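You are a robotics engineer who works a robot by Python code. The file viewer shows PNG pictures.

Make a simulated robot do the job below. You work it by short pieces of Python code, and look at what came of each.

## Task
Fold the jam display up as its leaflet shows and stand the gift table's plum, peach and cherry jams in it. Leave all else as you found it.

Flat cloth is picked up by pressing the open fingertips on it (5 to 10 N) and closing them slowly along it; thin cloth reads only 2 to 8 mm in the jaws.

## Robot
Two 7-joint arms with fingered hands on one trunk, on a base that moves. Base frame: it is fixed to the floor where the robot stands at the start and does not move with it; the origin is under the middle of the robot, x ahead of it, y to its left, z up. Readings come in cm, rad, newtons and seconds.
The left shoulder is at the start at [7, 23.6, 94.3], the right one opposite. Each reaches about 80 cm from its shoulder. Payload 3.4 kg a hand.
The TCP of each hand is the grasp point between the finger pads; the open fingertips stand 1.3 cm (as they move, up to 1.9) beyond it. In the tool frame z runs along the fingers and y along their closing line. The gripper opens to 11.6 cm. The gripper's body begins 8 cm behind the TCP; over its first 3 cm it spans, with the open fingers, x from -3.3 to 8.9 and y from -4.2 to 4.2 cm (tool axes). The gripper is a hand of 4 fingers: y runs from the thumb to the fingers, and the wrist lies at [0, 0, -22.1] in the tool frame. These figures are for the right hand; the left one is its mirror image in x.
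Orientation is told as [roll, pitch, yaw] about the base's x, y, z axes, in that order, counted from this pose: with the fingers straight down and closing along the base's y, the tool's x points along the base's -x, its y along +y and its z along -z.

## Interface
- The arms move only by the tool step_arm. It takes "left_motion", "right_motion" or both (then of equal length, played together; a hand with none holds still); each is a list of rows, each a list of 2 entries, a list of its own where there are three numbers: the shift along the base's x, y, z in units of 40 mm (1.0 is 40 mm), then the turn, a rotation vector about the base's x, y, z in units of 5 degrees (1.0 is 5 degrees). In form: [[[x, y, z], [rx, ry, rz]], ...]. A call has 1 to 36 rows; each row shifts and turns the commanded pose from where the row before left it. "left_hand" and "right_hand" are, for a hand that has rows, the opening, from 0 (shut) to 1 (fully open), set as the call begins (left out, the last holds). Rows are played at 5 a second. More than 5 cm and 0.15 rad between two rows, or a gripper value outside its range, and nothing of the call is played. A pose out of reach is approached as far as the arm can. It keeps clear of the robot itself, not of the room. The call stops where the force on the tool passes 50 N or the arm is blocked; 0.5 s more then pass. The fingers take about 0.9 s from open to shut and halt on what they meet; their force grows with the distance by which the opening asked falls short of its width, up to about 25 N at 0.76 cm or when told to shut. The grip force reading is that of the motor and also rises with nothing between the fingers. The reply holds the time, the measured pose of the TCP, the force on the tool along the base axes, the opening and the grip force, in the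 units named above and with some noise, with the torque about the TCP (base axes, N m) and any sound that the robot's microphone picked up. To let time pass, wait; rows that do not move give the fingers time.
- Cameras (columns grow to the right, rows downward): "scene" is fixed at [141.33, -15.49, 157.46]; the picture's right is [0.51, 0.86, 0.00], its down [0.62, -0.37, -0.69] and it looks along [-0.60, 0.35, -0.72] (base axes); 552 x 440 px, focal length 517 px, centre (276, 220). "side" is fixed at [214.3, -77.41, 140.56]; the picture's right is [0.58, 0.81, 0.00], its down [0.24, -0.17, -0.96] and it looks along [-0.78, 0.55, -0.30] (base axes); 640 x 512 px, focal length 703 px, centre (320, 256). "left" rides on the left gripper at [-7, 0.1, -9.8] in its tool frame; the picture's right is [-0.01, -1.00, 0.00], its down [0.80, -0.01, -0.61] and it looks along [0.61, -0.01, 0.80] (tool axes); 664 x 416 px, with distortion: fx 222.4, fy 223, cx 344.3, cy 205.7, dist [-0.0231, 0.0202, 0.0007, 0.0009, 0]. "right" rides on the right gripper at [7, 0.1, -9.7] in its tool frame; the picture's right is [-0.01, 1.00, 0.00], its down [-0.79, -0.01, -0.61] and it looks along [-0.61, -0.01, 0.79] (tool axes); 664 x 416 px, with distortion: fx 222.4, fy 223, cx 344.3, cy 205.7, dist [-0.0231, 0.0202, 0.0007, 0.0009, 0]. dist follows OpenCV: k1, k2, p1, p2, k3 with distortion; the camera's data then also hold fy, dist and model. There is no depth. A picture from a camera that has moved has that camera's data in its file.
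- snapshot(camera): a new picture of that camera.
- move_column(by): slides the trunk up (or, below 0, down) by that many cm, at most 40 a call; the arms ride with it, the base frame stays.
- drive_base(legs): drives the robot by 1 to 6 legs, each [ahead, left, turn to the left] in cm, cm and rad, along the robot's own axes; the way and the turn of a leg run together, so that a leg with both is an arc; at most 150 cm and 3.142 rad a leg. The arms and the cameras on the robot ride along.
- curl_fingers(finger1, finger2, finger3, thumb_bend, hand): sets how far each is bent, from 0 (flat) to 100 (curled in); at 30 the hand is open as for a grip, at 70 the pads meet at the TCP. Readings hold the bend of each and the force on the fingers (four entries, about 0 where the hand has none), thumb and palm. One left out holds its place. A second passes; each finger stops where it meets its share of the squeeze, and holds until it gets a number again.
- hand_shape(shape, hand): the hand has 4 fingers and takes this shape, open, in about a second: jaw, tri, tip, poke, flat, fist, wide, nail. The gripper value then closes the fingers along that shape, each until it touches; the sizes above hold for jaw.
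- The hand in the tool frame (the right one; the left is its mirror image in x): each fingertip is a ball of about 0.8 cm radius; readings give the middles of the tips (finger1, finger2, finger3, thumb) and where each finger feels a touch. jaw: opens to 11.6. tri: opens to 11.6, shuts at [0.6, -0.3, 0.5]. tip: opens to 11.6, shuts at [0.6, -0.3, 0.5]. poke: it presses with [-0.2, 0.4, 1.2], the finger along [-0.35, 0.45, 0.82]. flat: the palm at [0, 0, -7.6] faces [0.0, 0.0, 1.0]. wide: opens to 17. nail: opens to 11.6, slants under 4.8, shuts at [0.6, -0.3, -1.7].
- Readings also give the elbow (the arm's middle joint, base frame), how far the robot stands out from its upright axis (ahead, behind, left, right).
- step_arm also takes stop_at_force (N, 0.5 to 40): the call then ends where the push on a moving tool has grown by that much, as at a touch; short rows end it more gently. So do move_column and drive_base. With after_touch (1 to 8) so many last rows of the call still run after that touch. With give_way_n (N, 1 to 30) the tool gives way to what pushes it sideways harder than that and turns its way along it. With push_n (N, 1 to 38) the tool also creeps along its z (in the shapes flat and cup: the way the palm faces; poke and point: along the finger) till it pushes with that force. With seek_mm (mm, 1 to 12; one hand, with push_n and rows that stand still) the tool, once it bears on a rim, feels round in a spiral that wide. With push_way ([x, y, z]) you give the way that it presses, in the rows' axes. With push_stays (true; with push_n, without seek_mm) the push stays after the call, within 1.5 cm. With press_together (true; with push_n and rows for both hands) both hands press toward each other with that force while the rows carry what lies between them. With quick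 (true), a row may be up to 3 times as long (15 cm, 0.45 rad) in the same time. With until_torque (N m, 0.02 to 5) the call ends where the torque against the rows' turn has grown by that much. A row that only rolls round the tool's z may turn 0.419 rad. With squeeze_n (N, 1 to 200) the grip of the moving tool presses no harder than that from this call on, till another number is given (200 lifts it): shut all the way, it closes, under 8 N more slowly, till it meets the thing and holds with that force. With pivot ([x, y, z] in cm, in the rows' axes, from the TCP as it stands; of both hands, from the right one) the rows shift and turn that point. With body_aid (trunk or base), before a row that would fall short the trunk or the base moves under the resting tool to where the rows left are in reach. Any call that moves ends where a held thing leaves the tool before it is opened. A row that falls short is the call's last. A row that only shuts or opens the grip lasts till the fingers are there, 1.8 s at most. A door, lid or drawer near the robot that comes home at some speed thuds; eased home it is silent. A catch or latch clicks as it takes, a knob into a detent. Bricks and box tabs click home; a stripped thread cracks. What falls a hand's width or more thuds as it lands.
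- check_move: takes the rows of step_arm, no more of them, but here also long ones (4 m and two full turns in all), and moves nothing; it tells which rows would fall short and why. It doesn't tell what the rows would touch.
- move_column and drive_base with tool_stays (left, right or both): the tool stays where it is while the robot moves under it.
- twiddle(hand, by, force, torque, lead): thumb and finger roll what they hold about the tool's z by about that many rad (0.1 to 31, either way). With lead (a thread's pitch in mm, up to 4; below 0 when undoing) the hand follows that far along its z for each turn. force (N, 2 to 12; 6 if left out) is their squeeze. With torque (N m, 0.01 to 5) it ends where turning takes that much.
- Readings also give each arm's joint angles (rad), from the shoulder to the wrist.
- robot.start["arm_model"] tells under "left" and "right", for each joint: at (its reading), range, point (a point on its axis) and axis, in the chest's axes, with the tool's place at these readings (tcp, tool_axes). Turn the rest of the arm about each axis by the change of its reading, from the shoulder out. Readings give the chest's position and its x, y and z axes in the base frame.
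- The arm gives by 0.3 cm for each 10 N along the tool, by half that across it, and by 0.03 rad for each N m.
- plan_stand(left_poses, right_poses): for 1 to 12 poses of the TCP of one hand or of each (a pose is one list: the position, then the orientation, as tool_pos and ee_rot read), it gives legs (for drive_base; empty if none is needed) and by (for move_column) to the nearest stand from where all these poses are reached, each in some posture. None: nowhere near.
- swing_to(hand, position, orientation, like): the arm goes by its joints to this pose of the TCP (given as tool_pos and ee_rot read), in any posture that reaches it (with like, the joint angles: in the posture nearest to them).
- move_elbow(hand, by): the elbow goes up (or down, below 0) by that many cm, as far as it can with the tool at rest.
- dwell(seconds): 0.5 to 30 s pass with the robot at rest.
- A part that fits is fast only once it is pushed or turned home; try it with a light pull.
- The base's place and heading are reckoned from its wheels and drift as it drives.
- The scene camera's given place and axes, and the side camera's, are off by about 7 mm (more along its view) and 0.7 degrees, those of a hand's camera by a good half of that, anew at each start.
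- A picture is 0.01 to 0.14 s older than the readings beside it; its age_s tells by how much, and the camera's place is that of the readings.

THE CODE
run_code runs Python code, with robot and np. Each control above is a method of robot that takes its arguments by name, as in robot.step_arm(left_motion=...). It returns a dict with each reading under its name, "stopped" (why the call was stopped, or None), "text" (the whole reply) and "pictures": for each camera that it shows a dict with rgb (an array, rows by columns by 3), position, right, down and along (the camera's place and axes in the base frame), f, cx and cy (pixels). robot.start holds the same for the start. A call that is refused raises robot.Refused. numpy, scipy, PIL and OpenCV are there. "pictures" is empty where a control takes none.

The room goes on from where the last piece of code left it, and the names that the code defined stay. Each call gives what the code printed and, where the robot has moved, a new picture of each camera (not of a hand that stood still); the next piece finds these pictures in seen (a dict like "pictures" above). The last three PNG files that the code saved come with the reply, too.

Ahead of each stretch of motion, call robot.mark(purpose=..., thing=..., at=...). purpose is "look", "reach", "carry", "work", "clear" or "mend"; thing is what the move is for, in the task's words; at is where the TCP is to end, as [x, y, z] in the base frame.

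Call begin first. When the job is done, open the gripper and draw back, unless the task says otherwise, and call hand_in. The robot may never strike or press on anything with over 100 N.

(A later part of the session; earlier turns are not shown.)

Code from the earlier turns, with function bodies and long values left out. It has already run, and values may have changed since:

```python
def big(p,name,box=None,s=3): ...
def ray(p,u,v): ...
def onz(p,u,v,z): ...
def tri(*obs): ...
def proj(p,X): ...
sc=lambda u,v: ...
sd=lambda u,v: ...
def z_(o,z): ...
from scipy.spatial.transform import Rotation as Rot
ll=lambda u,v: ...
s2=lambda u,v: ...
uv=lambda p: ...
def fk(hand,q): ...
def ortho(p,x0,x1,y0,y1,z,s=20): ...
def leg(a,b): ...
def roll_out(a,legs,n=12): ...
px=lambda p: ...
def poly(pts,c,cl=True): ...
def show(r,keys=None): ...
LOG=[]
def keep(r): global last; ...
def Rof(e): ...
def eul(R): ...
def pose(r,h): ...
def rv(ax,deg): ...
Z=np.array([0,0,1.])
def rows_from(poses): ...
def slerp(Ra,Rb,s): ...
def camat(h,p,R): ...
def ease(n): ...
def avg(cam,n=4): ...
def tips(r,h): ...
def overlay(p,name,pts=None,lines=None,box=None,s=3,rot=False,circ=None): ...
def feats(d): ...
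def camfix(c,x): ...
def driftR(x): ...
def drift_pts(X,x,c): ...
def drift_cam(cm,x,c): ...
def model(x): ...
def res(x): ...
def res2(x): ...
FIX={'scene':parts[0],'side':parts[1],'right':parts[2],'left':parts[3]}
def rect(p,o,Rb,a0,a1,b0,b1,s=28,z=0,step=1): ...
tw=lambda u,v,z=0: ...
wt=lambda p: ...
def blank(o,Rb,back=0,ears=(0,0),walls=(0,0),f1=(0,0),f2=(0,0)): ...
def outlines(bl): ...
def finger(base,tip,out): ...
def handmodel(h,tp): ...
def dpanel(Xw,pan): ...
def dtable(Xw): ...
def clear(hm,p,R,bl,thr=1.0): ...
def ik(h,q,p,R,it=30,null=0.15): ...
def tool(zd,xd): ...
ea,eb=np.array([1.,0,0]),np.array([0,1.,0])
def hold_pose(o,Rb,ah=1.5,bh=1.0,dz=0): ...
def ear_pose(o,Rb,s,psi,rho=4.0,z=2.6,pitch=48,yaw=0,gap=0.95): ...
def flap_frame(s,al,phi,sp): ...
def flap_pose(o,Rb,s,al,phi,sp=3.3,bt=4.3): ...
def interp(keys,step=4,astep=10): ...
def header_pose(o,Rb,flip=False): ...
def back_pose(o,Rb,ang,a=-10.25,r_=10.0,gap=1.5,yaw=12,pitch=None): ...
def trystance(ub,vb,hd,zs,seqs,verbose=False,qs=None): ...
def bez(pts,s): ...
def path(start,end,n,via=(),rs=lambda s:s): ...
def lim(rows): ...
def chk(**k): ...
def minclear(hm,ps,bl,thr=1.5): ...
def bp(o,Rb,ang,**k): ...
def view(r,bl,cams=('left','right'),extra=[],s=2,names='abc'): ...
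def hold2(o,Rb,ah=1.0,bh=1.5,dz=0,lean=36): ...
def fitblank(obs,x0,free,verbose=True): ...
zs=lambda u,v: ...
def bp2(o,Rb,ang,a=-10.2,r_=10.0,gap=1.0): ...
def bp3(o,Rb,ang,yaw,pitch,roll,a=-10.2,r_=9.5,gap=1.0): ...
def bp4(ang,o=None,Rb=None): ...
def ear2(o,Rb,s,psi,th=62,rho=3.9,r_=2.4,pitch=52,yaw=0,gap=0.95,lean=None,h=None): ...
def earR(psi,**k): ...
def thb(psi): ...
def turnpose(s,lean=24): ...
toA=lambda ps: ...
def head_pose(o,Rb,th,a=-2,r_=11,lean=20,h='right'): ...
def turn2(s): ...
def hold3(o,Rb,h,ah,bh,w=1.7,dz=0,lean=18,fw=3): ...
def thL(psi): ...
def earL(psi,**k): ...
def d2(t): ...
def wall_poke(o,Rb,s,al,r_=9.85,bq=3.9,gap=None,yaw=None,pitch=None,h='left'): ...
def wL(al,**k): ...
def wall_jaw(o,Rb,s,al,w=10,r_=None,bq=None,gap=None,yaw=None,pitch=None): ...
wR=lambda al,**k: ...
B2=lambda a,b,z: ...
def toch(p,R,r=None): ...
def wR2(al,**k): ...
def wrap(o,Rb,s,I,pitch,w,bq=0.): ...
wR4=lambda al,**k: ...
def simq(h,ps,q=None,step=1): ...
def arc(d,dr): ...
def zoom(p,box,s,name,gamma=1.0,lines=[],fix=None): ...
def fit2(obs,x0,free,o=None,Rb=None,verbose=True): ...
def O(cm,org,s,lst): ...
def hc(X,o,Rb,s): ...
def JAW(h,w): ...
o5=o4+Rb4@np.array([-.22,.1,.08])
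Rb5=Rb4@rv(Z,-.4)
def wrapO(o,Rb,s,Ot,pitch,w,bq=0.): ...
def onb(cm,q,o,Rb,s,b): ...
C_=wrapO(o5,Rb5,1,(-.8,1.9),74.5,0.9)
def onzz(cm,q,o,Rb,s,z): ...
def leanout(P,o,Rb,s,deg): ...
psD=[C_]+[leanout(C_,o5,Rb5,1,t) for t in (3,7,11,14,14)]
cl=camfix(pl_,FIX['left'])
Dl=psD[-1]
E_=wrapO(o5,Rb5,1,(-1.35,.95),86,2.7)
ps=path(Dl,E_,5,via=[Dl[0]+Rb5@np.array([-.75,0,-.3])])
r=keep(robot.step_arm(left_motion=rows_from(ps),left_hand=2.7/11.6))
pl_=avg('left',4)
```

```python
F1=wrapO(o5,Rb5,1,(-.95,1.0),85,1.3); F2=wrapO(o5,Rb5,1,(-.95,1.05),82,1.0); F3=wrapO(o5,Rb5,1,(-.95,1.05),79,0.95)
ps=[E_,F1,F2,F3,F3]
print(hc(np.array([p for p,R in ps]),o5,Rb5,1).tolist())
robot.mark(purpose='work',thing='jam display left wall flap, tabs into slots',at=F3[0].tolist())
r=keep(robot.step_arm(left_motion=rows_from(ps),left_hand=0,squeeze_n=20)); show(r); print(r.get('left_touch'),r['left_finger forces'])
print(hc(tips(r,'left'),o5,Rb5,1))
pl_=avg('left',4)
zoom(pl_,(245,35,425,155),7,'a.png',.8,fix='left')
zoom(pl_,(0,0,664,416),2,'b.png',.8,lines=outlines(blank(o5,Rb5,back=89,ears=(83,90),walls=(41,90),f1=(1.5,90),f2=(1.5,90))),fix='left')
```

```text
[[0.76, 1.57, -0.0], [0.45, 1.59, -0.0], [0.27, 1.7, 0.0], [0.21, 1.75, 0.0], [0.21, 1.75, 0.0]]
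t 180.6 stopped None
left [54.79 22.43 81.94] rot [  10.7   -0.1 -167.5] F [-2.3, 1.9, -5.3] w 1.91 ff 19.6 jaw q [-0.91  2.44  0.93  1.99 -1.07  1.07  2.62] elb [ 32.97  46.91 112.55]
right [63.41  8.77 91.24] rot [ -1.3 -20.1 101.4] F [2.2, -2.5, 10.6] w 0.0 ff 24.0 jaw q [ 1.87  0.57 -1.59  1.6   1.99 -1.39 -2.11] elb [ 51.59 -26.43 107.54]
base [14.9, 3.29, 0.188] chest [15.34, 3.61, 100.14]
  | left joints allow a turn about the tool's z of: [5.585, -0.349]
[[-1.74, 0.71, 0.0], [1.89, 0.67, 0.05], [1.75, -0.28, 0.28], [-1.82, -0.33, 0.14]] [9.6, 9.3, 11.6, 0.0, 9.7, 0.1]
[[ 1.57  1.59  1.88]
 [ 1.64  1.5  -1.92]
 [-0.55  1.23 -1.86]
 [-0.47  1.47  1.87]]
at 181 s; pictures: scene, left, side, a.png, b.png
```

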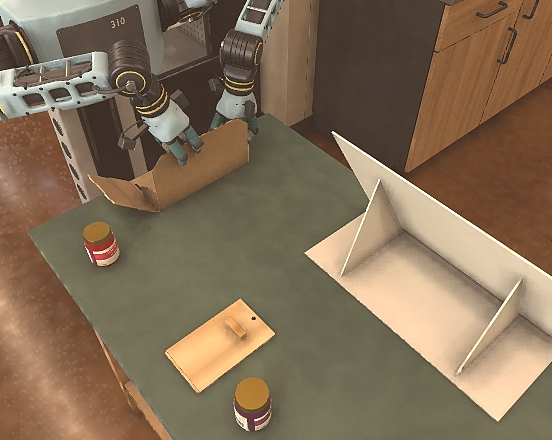

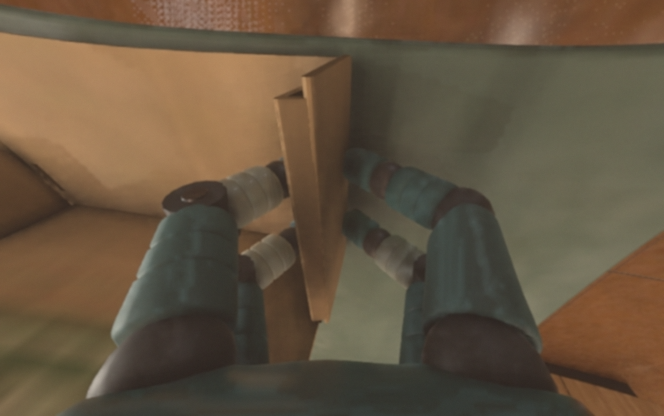

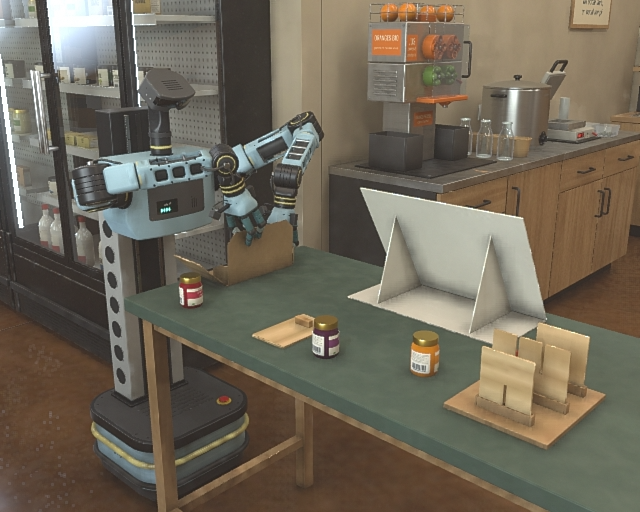

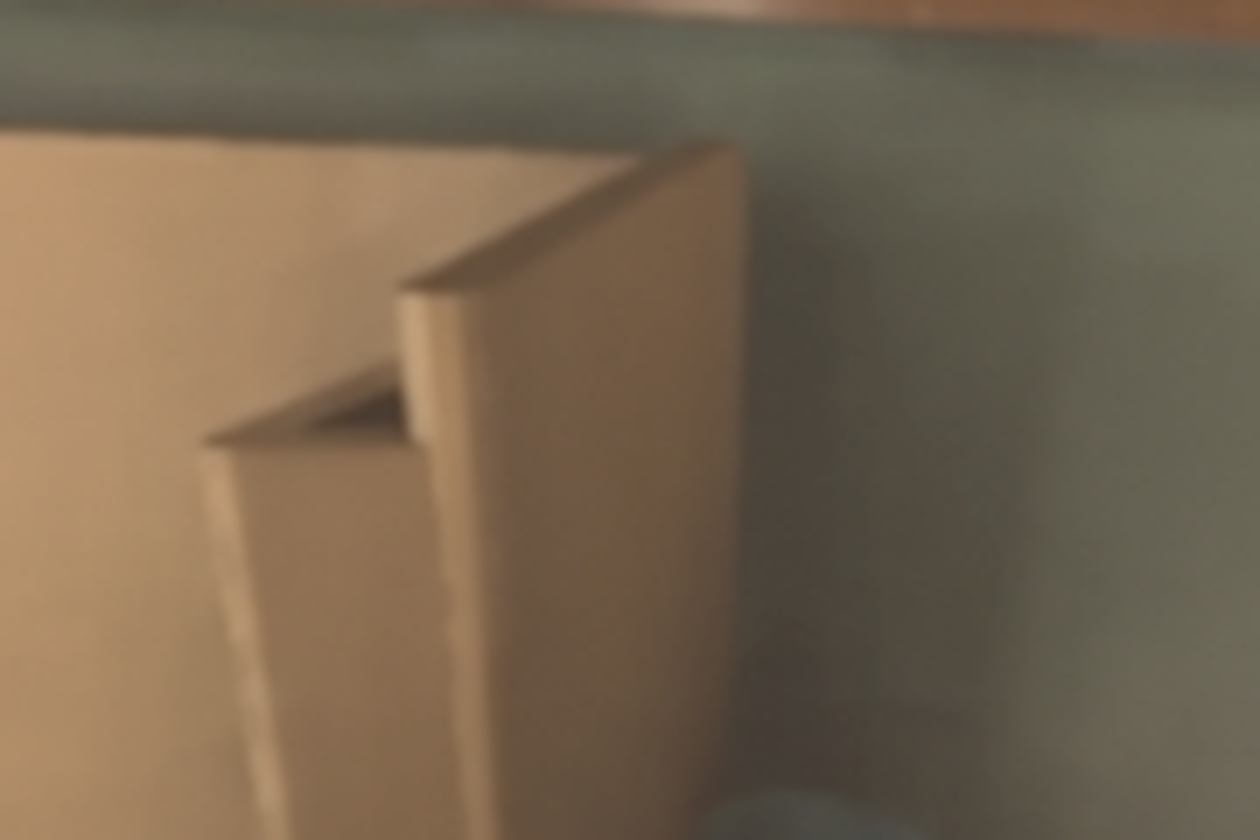

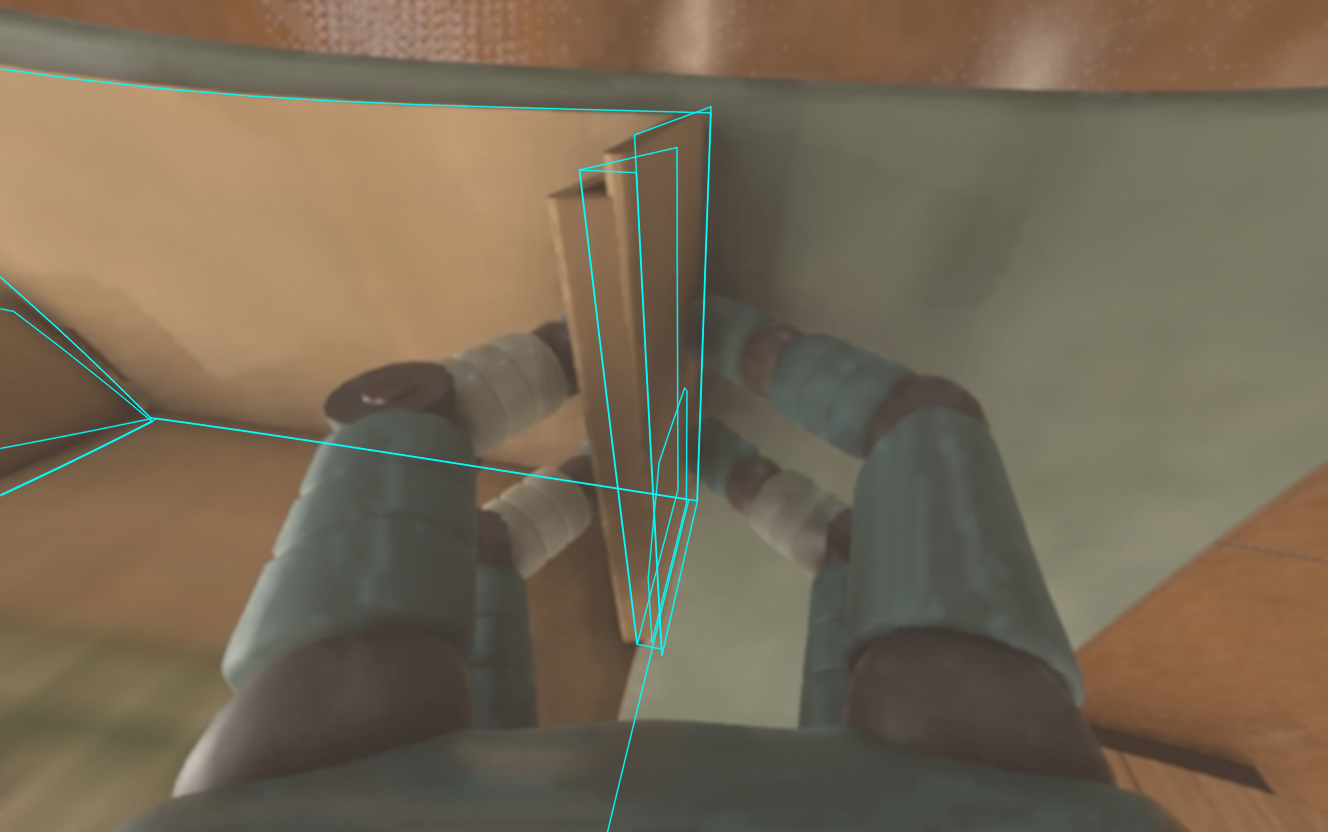

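```python
G1=wrapO(o5,Rb5,1,(-.85,.9),82.5,.95); G2=wrapO(o5,Rb5,1,(-.8,.85),86,.95)
ps=[F3,G1,G2,G2]
print(hc(np.array([p for p,R in ps]),o5,Rb5,1).tolist())
r=keep(robot.step_arm(left_motion=rows_from(ps),left_hand=0,squeeze_n=12)); show(r); print(r.get('left_touch'),r['left_finger forces'])
print(hc(tips(r,'left'),o5,Rb5,1))
pl_=avg('left',4)
zoom(pl_,(245,35,425,155),7,'a.png',.8,fix='left')
zoom(pl_,(0,0,664,416),2,'b.png',.8,lines=outlines(blank(o5,Rb5,back=89,ears=(83,90),walls=(41,90),f1=(1.5,90),f2=(1.5,90))),fix='left')
```

```text
[[0.21, 1.75, 0.0], [0.35, 1.53, 0.0], [0.44, 1.41, -0.0], [0.44, 1.41, -0.0]]
t 181.8 stopped None
left [54.72 22.56 81.81] rot [   3.8    0.2 -167.6] F [-1.1, 3.7, -0.2] w 1.87 ff 12.4 jaw q [-0.91  2.54  0.94  1.96 -1.1   1.14  2.69] elb [ 34.45  44.98 113.39]
right [63.24  8.69 91.35] rot [ -1.5 -20.1 101.5] F [1.3, -1.9, 12.6] w 0.0 ff 24.4 jaw q [ 1.87  0.57 -1.59  1.61  1.99 -1.39 -2.11] elb [ 51.44 -26.19 107.49]
base [14.9, 3.3, 0.188] chest [15.13, 3.53, 100.18]
  | left joints allow a turn about the tool's z of: [5.76, -0.349]
[[-1.72, 0.61, 0.12], [1.91, 0.7, 0.08], [1.9, -0.32, 0.11], [-1.8, -0.31, 0.17]] [2.6, 2.8, 6.6, 0.0, 3.0, 0.0]
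[[ 1.52  1.27  1.94]
 [ 1.5   1.26 -1.89]
 [-0.72  1.22 -1.82]
 [-0.77  1.19  1.84]]
at 182 s; pictures: scene, left, side, a.png, b.png
```

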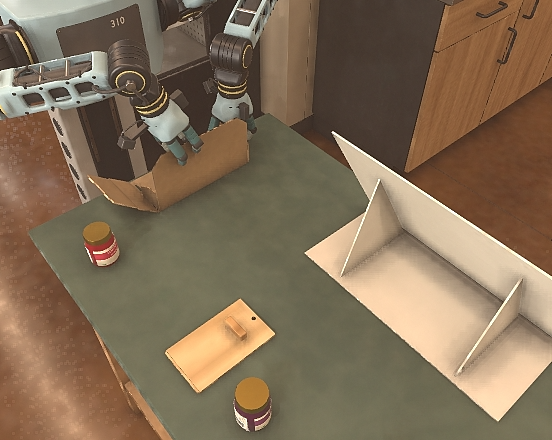

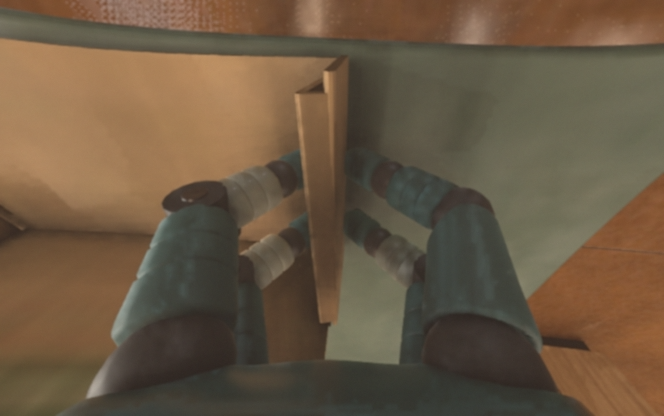

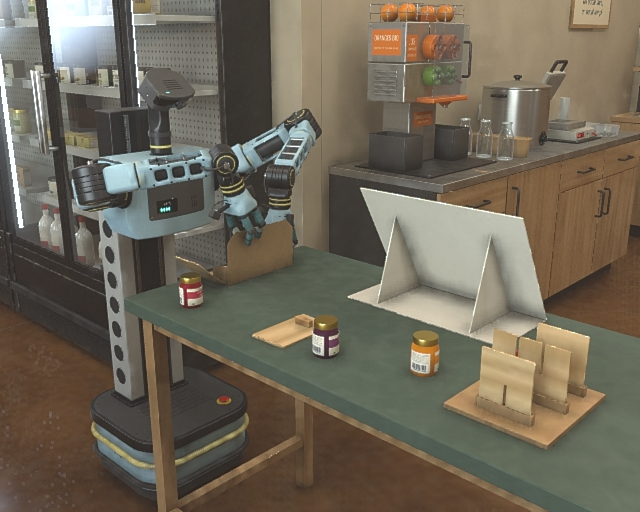

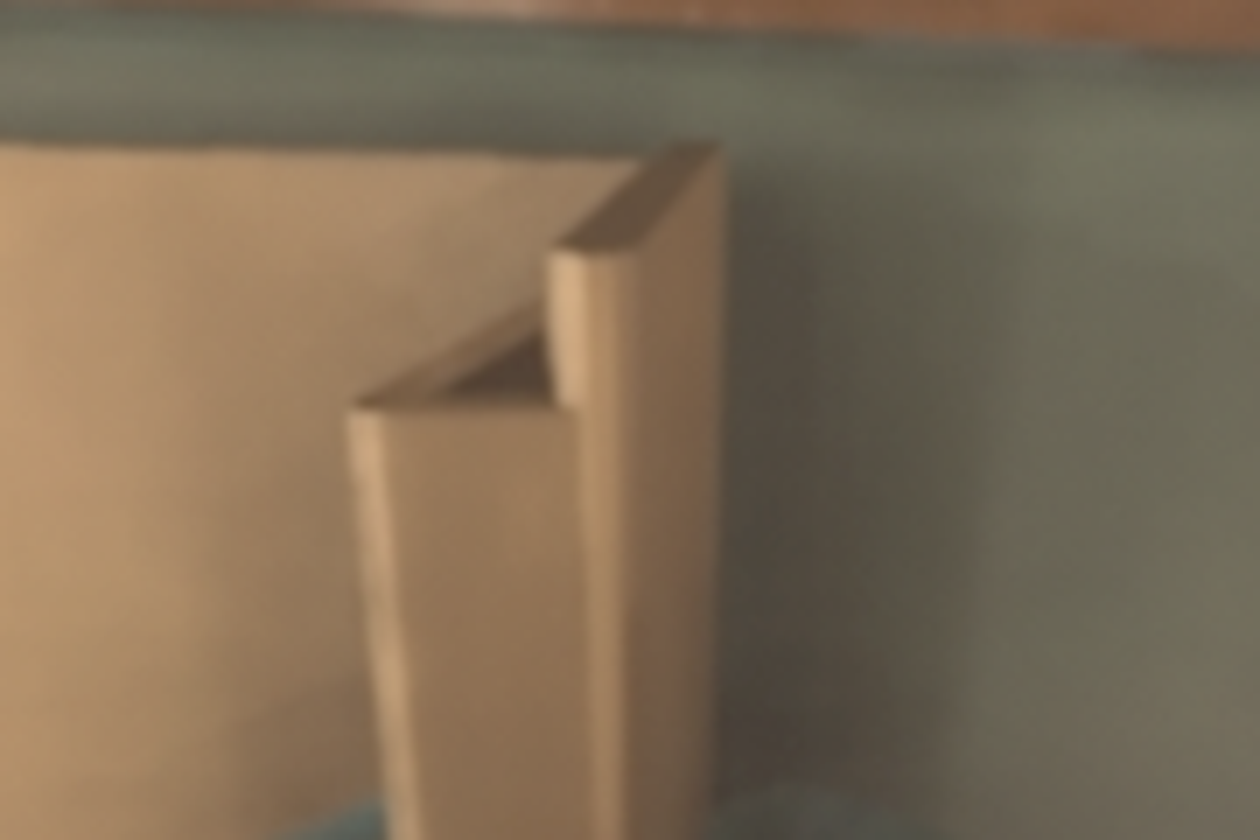

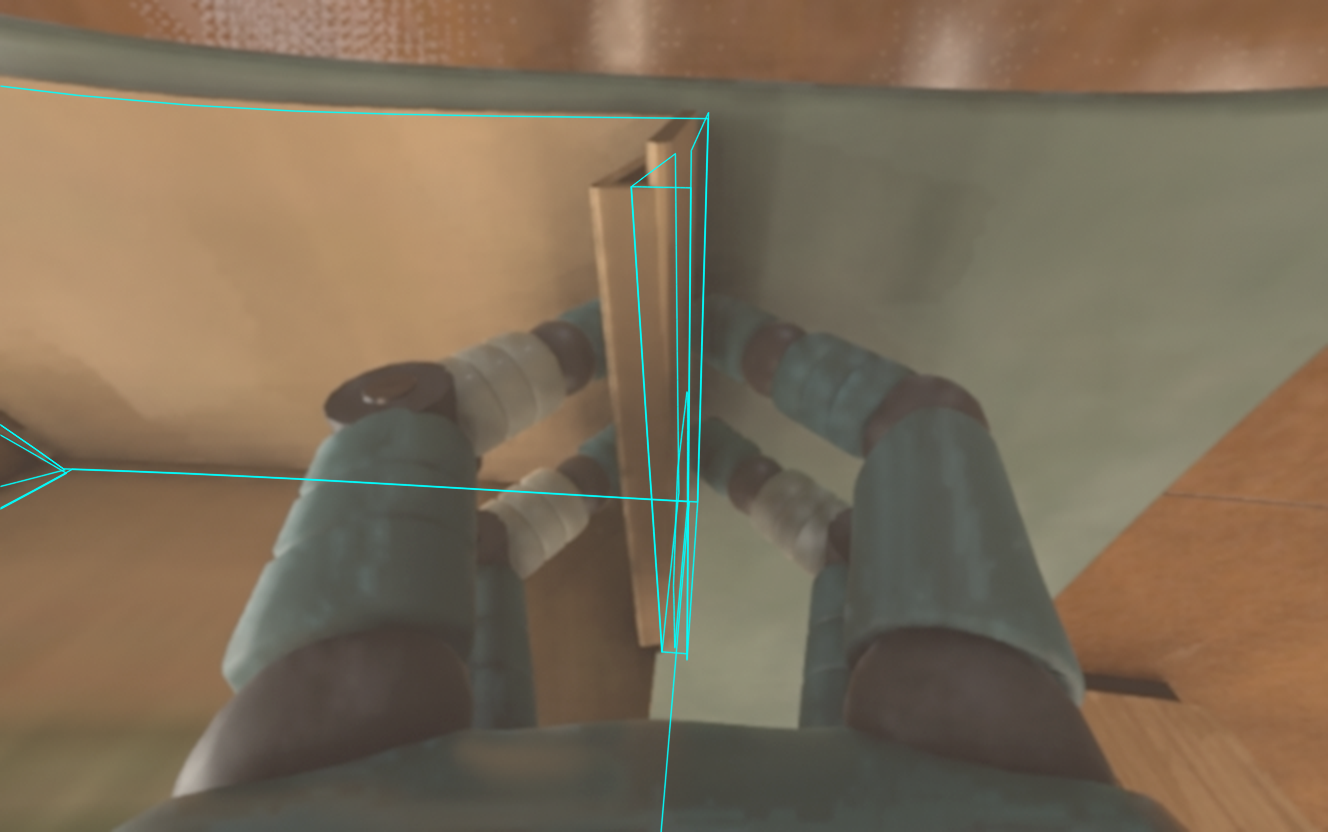

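```python
for rr_ in LOG[-8:]:
    print(rr_['t'],[ (k,rr_[k]) for k in rr_.keys() if 'sound' in k or 'hear' in k],[ln for ln in rr_['text'].split('\n') if 'click' in ln or 'sound' in ln or 'hear' in ln])
print(last['text'][:600])
pl_=avg('left',8); cl=camfix(pl_,FIX['left']); print(hc(np.array(cl['position']),o5,Rb5,1))
zoom(pl_,(295,280,365,350),14,'a.png',.7,fix='left')
zoom(pl_,(285,45,365,125),12,'b.png',.7,fix='left')
pr_=avg('right',6); zoom(pr_,(335,165,445,275),9,'c.png',.8,fix='right')
```

```text
172.0 [] []
173.4 [] []
175.0 [] []
175.9 [] []
177.5 [] []
179.2 [] []
180.6 [] []
181.8 [] []
t: 181.8
left_tool_pos: [54.72, 22.56, 81.81]
left_ee_rot: [0.067, 0.003, -2.926]
left_ft_force: [-1.1, 3.7, -0.2]
left_torque: [-0.02, -0.04, 0.08]
left_width: 1.87
left_finger_force: 12.4
left_shape: jaw
left_bend: [68.0, 68.0, 71.0, 66.0]
left_finger forces: [2.6, 2.8, 6.6, 0.0, 3.0, 0.0]
left_fingertips: [[-1.92, 1.32, 0.22], [1.91, 1.31, 0.24], [1.85, -0.9, 0.14], [-1.81, -0.97, 0.15]]
left_touch: [[-1.72, 0.61, 0.12], [1.91, 0.7, 0.08], [1.9, -0.32, 0.11], [-1.8, -0.31, 0.17]]
left_joint angles: [-0.906, 2.539, 0.942, 1.957, -1.1, 1.143, 2.688]
left_elbow: [34.45, 44.98, 113.39]
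right_to
[[-0.33 10.6   6.45]]
at 182 s; pictures: a.png, b.png, c.png
```

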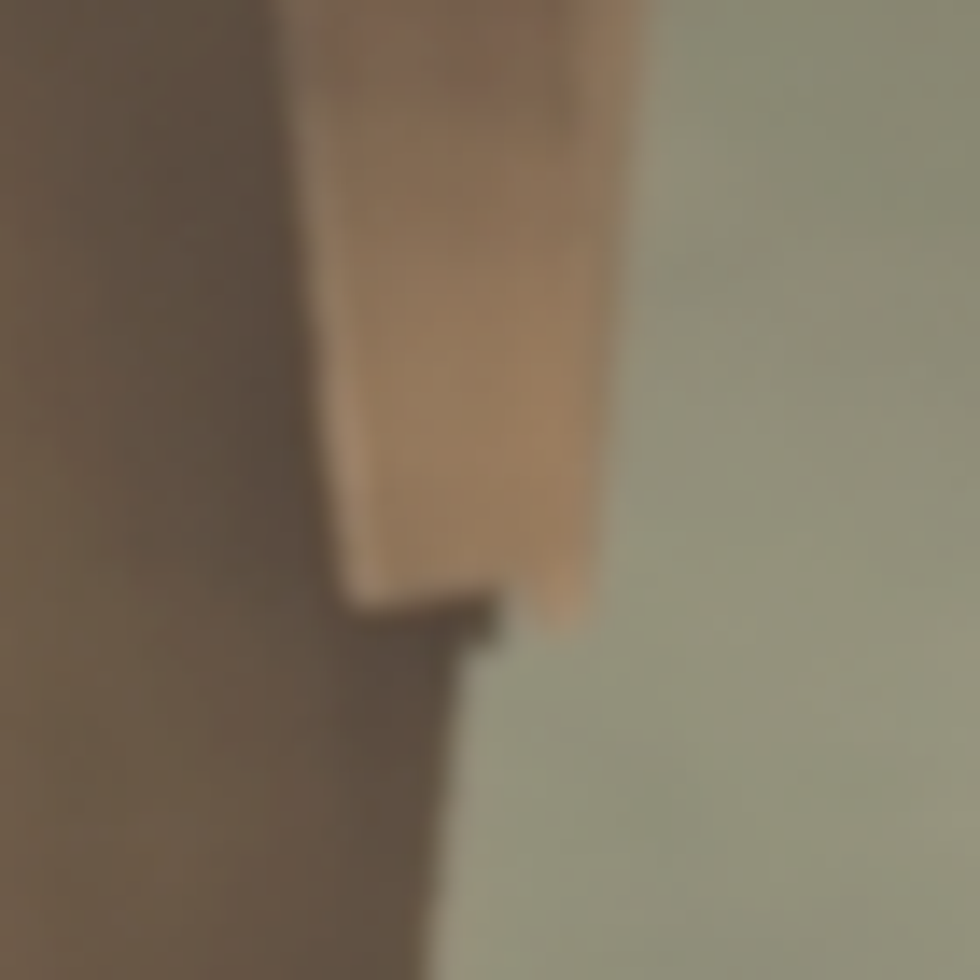

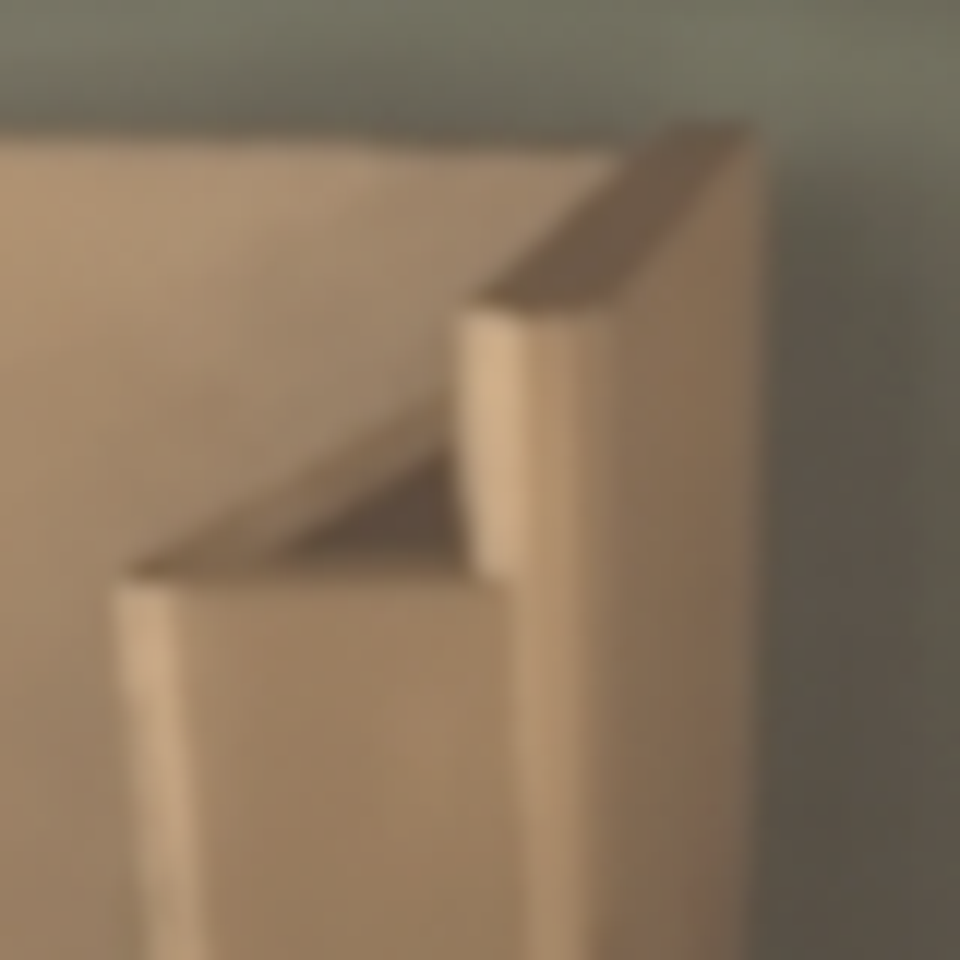

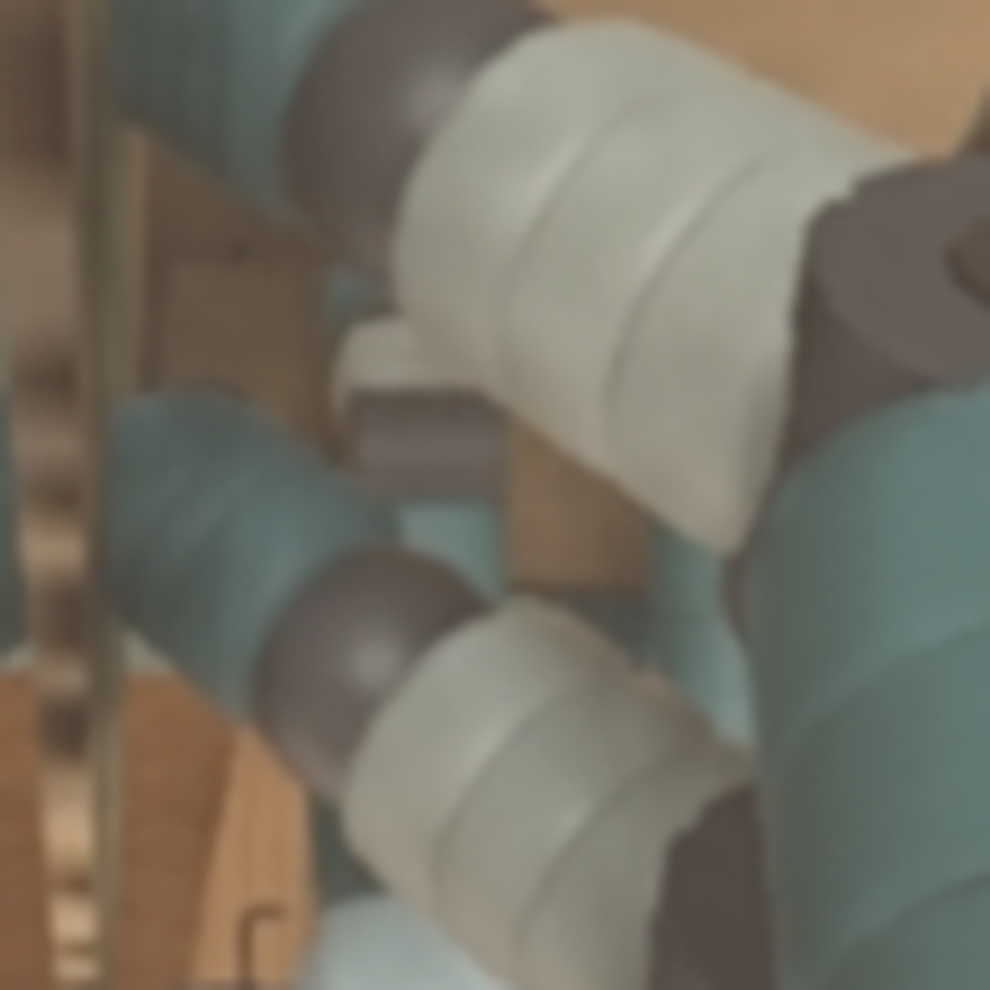

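```python
G3=(G2[0]-Z*.3+Rb5@np.array([.08,0,0]),G2[1])
ps=[G2,(G2[0]*.5+G3[0]*.5,G2[1]),G3,G3]
robot.mark(purpose='work',thing='jam display left wall flap, tabs into slots',at=G3[0].tolist())
r=keep(robot.step_arm(left_motion=rows_from(ps),left_hand=0,squeeze_n=22)); show(r); print(r.get('left_touch'),r['left_finger forces'])
print(hc(tips(r,'left'),o5,Rb5,1))
pl_=avg('left',8)
zoom(pl_,(295,280,365,350),14,'a.png',.7,fix='left')
zoom(pl_,(285,45,365,125),12,'b.png',.7,fix='left')
pr_=avg('right',8); zoom(pr_,(340,175,390,215),20,'c.png',.6,fix='right')
```

```text
t 182.6 stopped None
left [54.65 22.4  81.58] rot [   4.     0.5 -167.6] F [-1.8, 4.4, 4.5] w 1.89 ff 22.3 jaw q [-0.91  2.54  0.94  1.96 -1.1   1.13  2.69] elb [ 34.72  45.01 113.67]
right [63.2   8.68 91.36] rot [ -1.5 -20.1 101.5] F [0.6, -3.3, 10.1] w 0.0 ff 24.0 jaw q [ 1.87  0.57 -1.59  1.61  1.99 -1.39 -2.11] elb [ 51.44 -26.19 107.49]
base [14.9, 3.29, 0.188] chest [15.09, 3.52, 100.19]
  | left joints allow a turn about the tool's z of: [5.76, -0.349]
[[-1.87, 0.62, 0.11], [1.92, 0.63, 0.19], [1.82, -0.27, 0.15], [-1.84, -0.31, 0.07]] [11.3, 12.2, 16.6, 0.1, 11.8, 0.1]
[[ 1.5   1.15  2.05]
 [ 1.51  1.21 -1.78]
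 [-0.36  1.12 -1.75]
 [-0.48  1.16  1.97]]
at 183 s; pictures: scene, side, a.png, b.png, c.png
```

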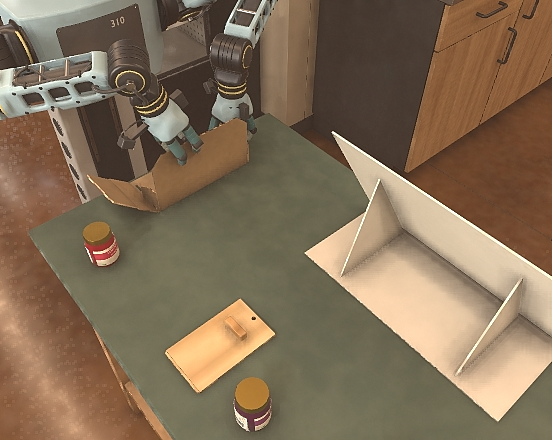

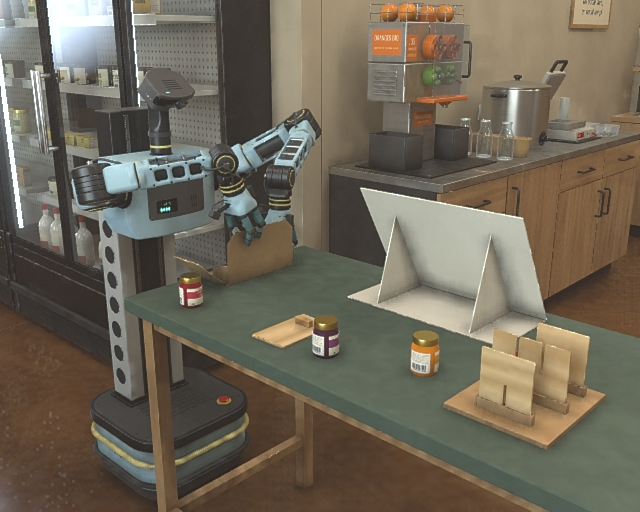

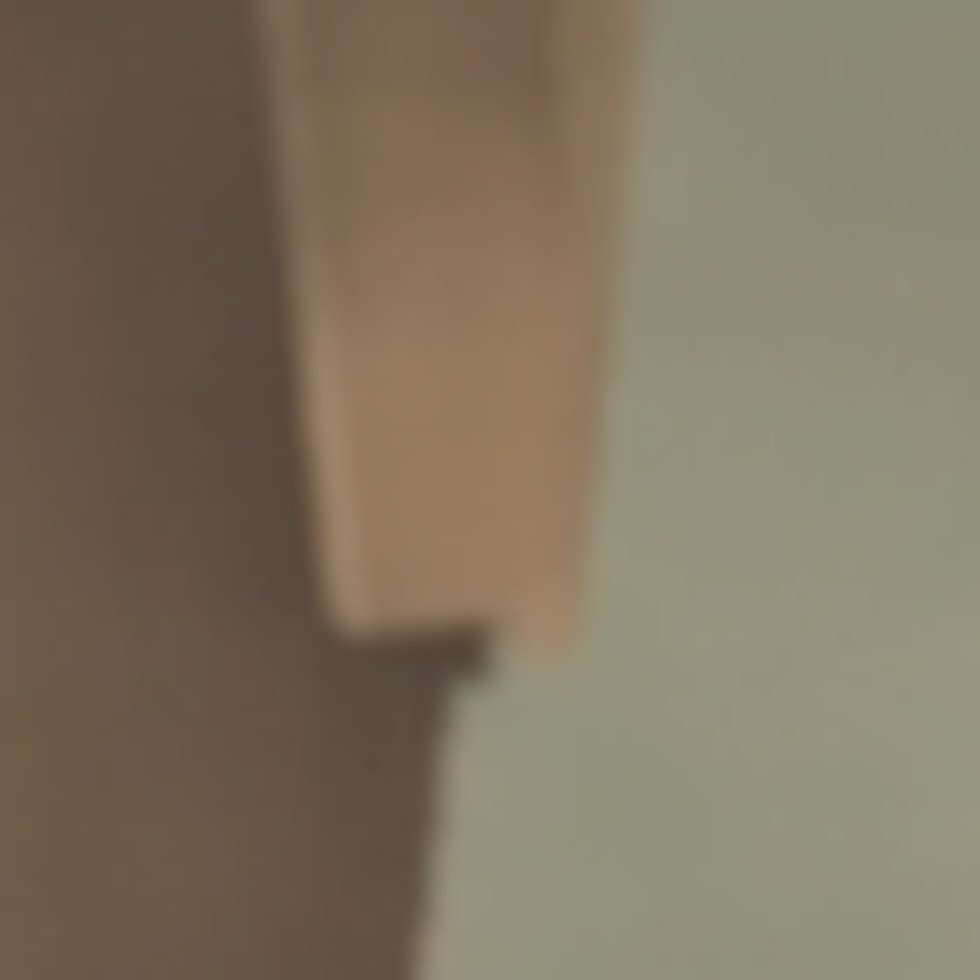

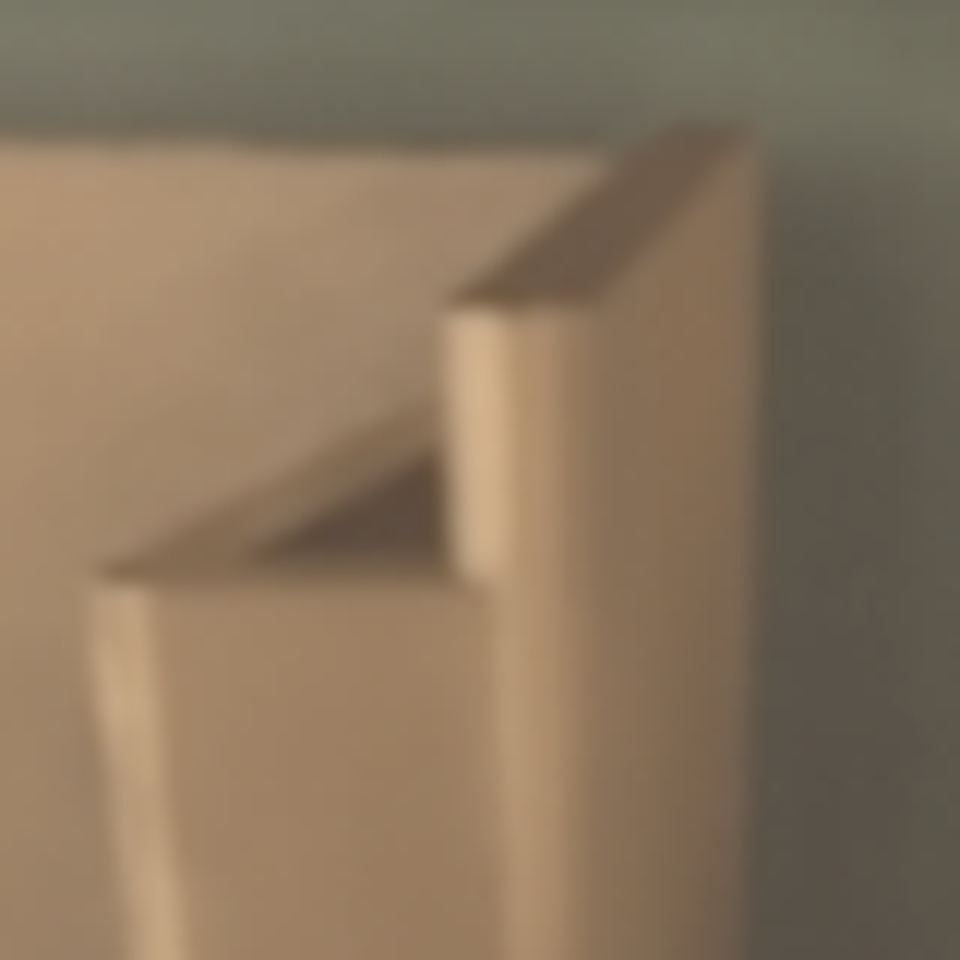

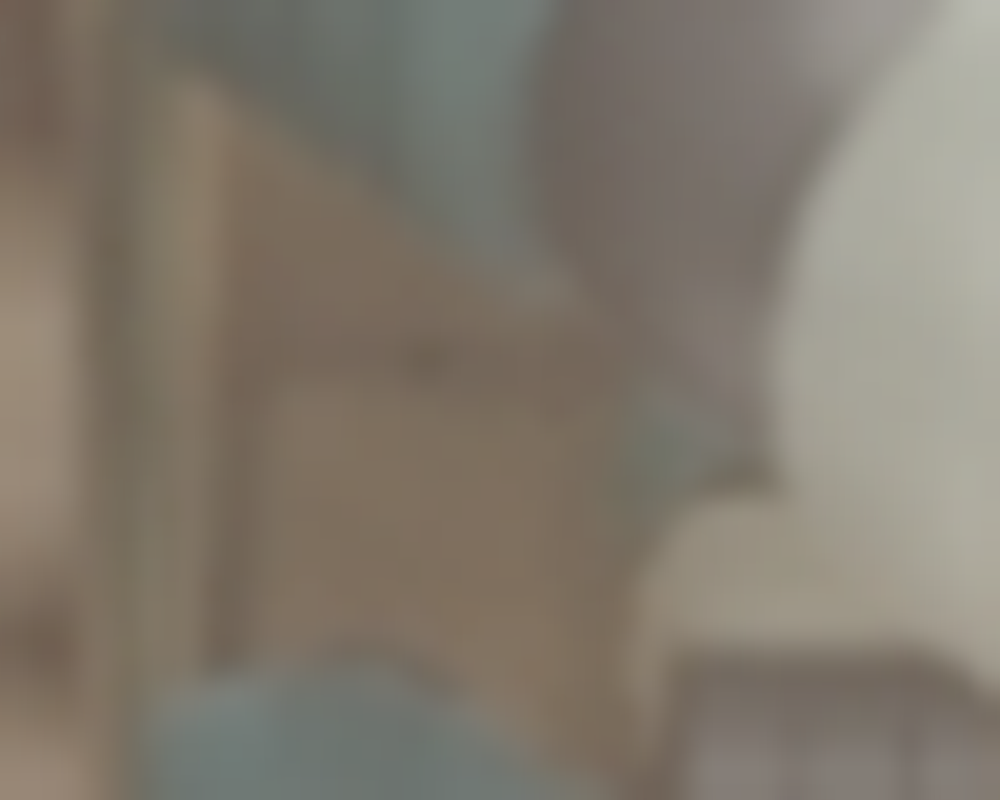

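```python
G4=(G3[0]+Z*.25+Rb5@np.array([-.1,0,0]),G3[1])
ps=[G3,G4,G4,G4]
r=keep(robot.step_arm(left_motion=rows_from(ps),left_hand=1.45/11.6)); show(r); print(r.get('left_touch'),r['left_finger forces'])
print(hc(tips(r,'left'),o5,Rb5,1))
pl_=avg('left',8)
zoom(pl_,(295,280,365,350),14,'a.png',.7,fix='left')
zoom(pl_,(285,45,365,125),12,'b.png',.7,fix='left')
pr_=avg('right',8); zoom(pr_,(340,175,390,215),20,'c.png',.6,fix='right')
```

```text
t 183.3 stopped None
left [54.66 22.36 81.63] rot [   3.7    0.3 -167.5] F [-2.3, 6.1, 1.2] w 1.94 ff 16.3 jaw q [-0.91  2.54  0.94  1.96 -1.1   1.14  2.69] elb [ 34.38  44.61 113.75]
right [63.24  8.68 91.36] rot [ -1.4 -20.1 101.6] F [1.5, -3.0, 11.5] w 0.0 ff 24.4 jaw q [ 1.87  0.57 -1.59  1.61  1.99 -1.39 -2.11] elb [ 51.44 -26.19 107.49]
base [14.9, 3.29, 0.188] chest [15.12, 3.55, 100.17]
  | left joints allow a turn about the tool's z of: [5.76, -0.349]
[[-1.8, 0.55, 0.11], [1.92, 0.71, 0.1], [1.89, -0.32, 0.11], [-1.81, -0.25, 0.06]] [6.1, 6.8, 12.5, 0.1, 7.2, 0.0]
[[ 1.54  1.2   2.05]
 [ 1.61  1.11 -1.76]
 [-0.5   1.05 -1.72]
 [-0.48  1.11  1.91]]
at 183 s; pictures: scene, side, a.png, b.png, c.png
```

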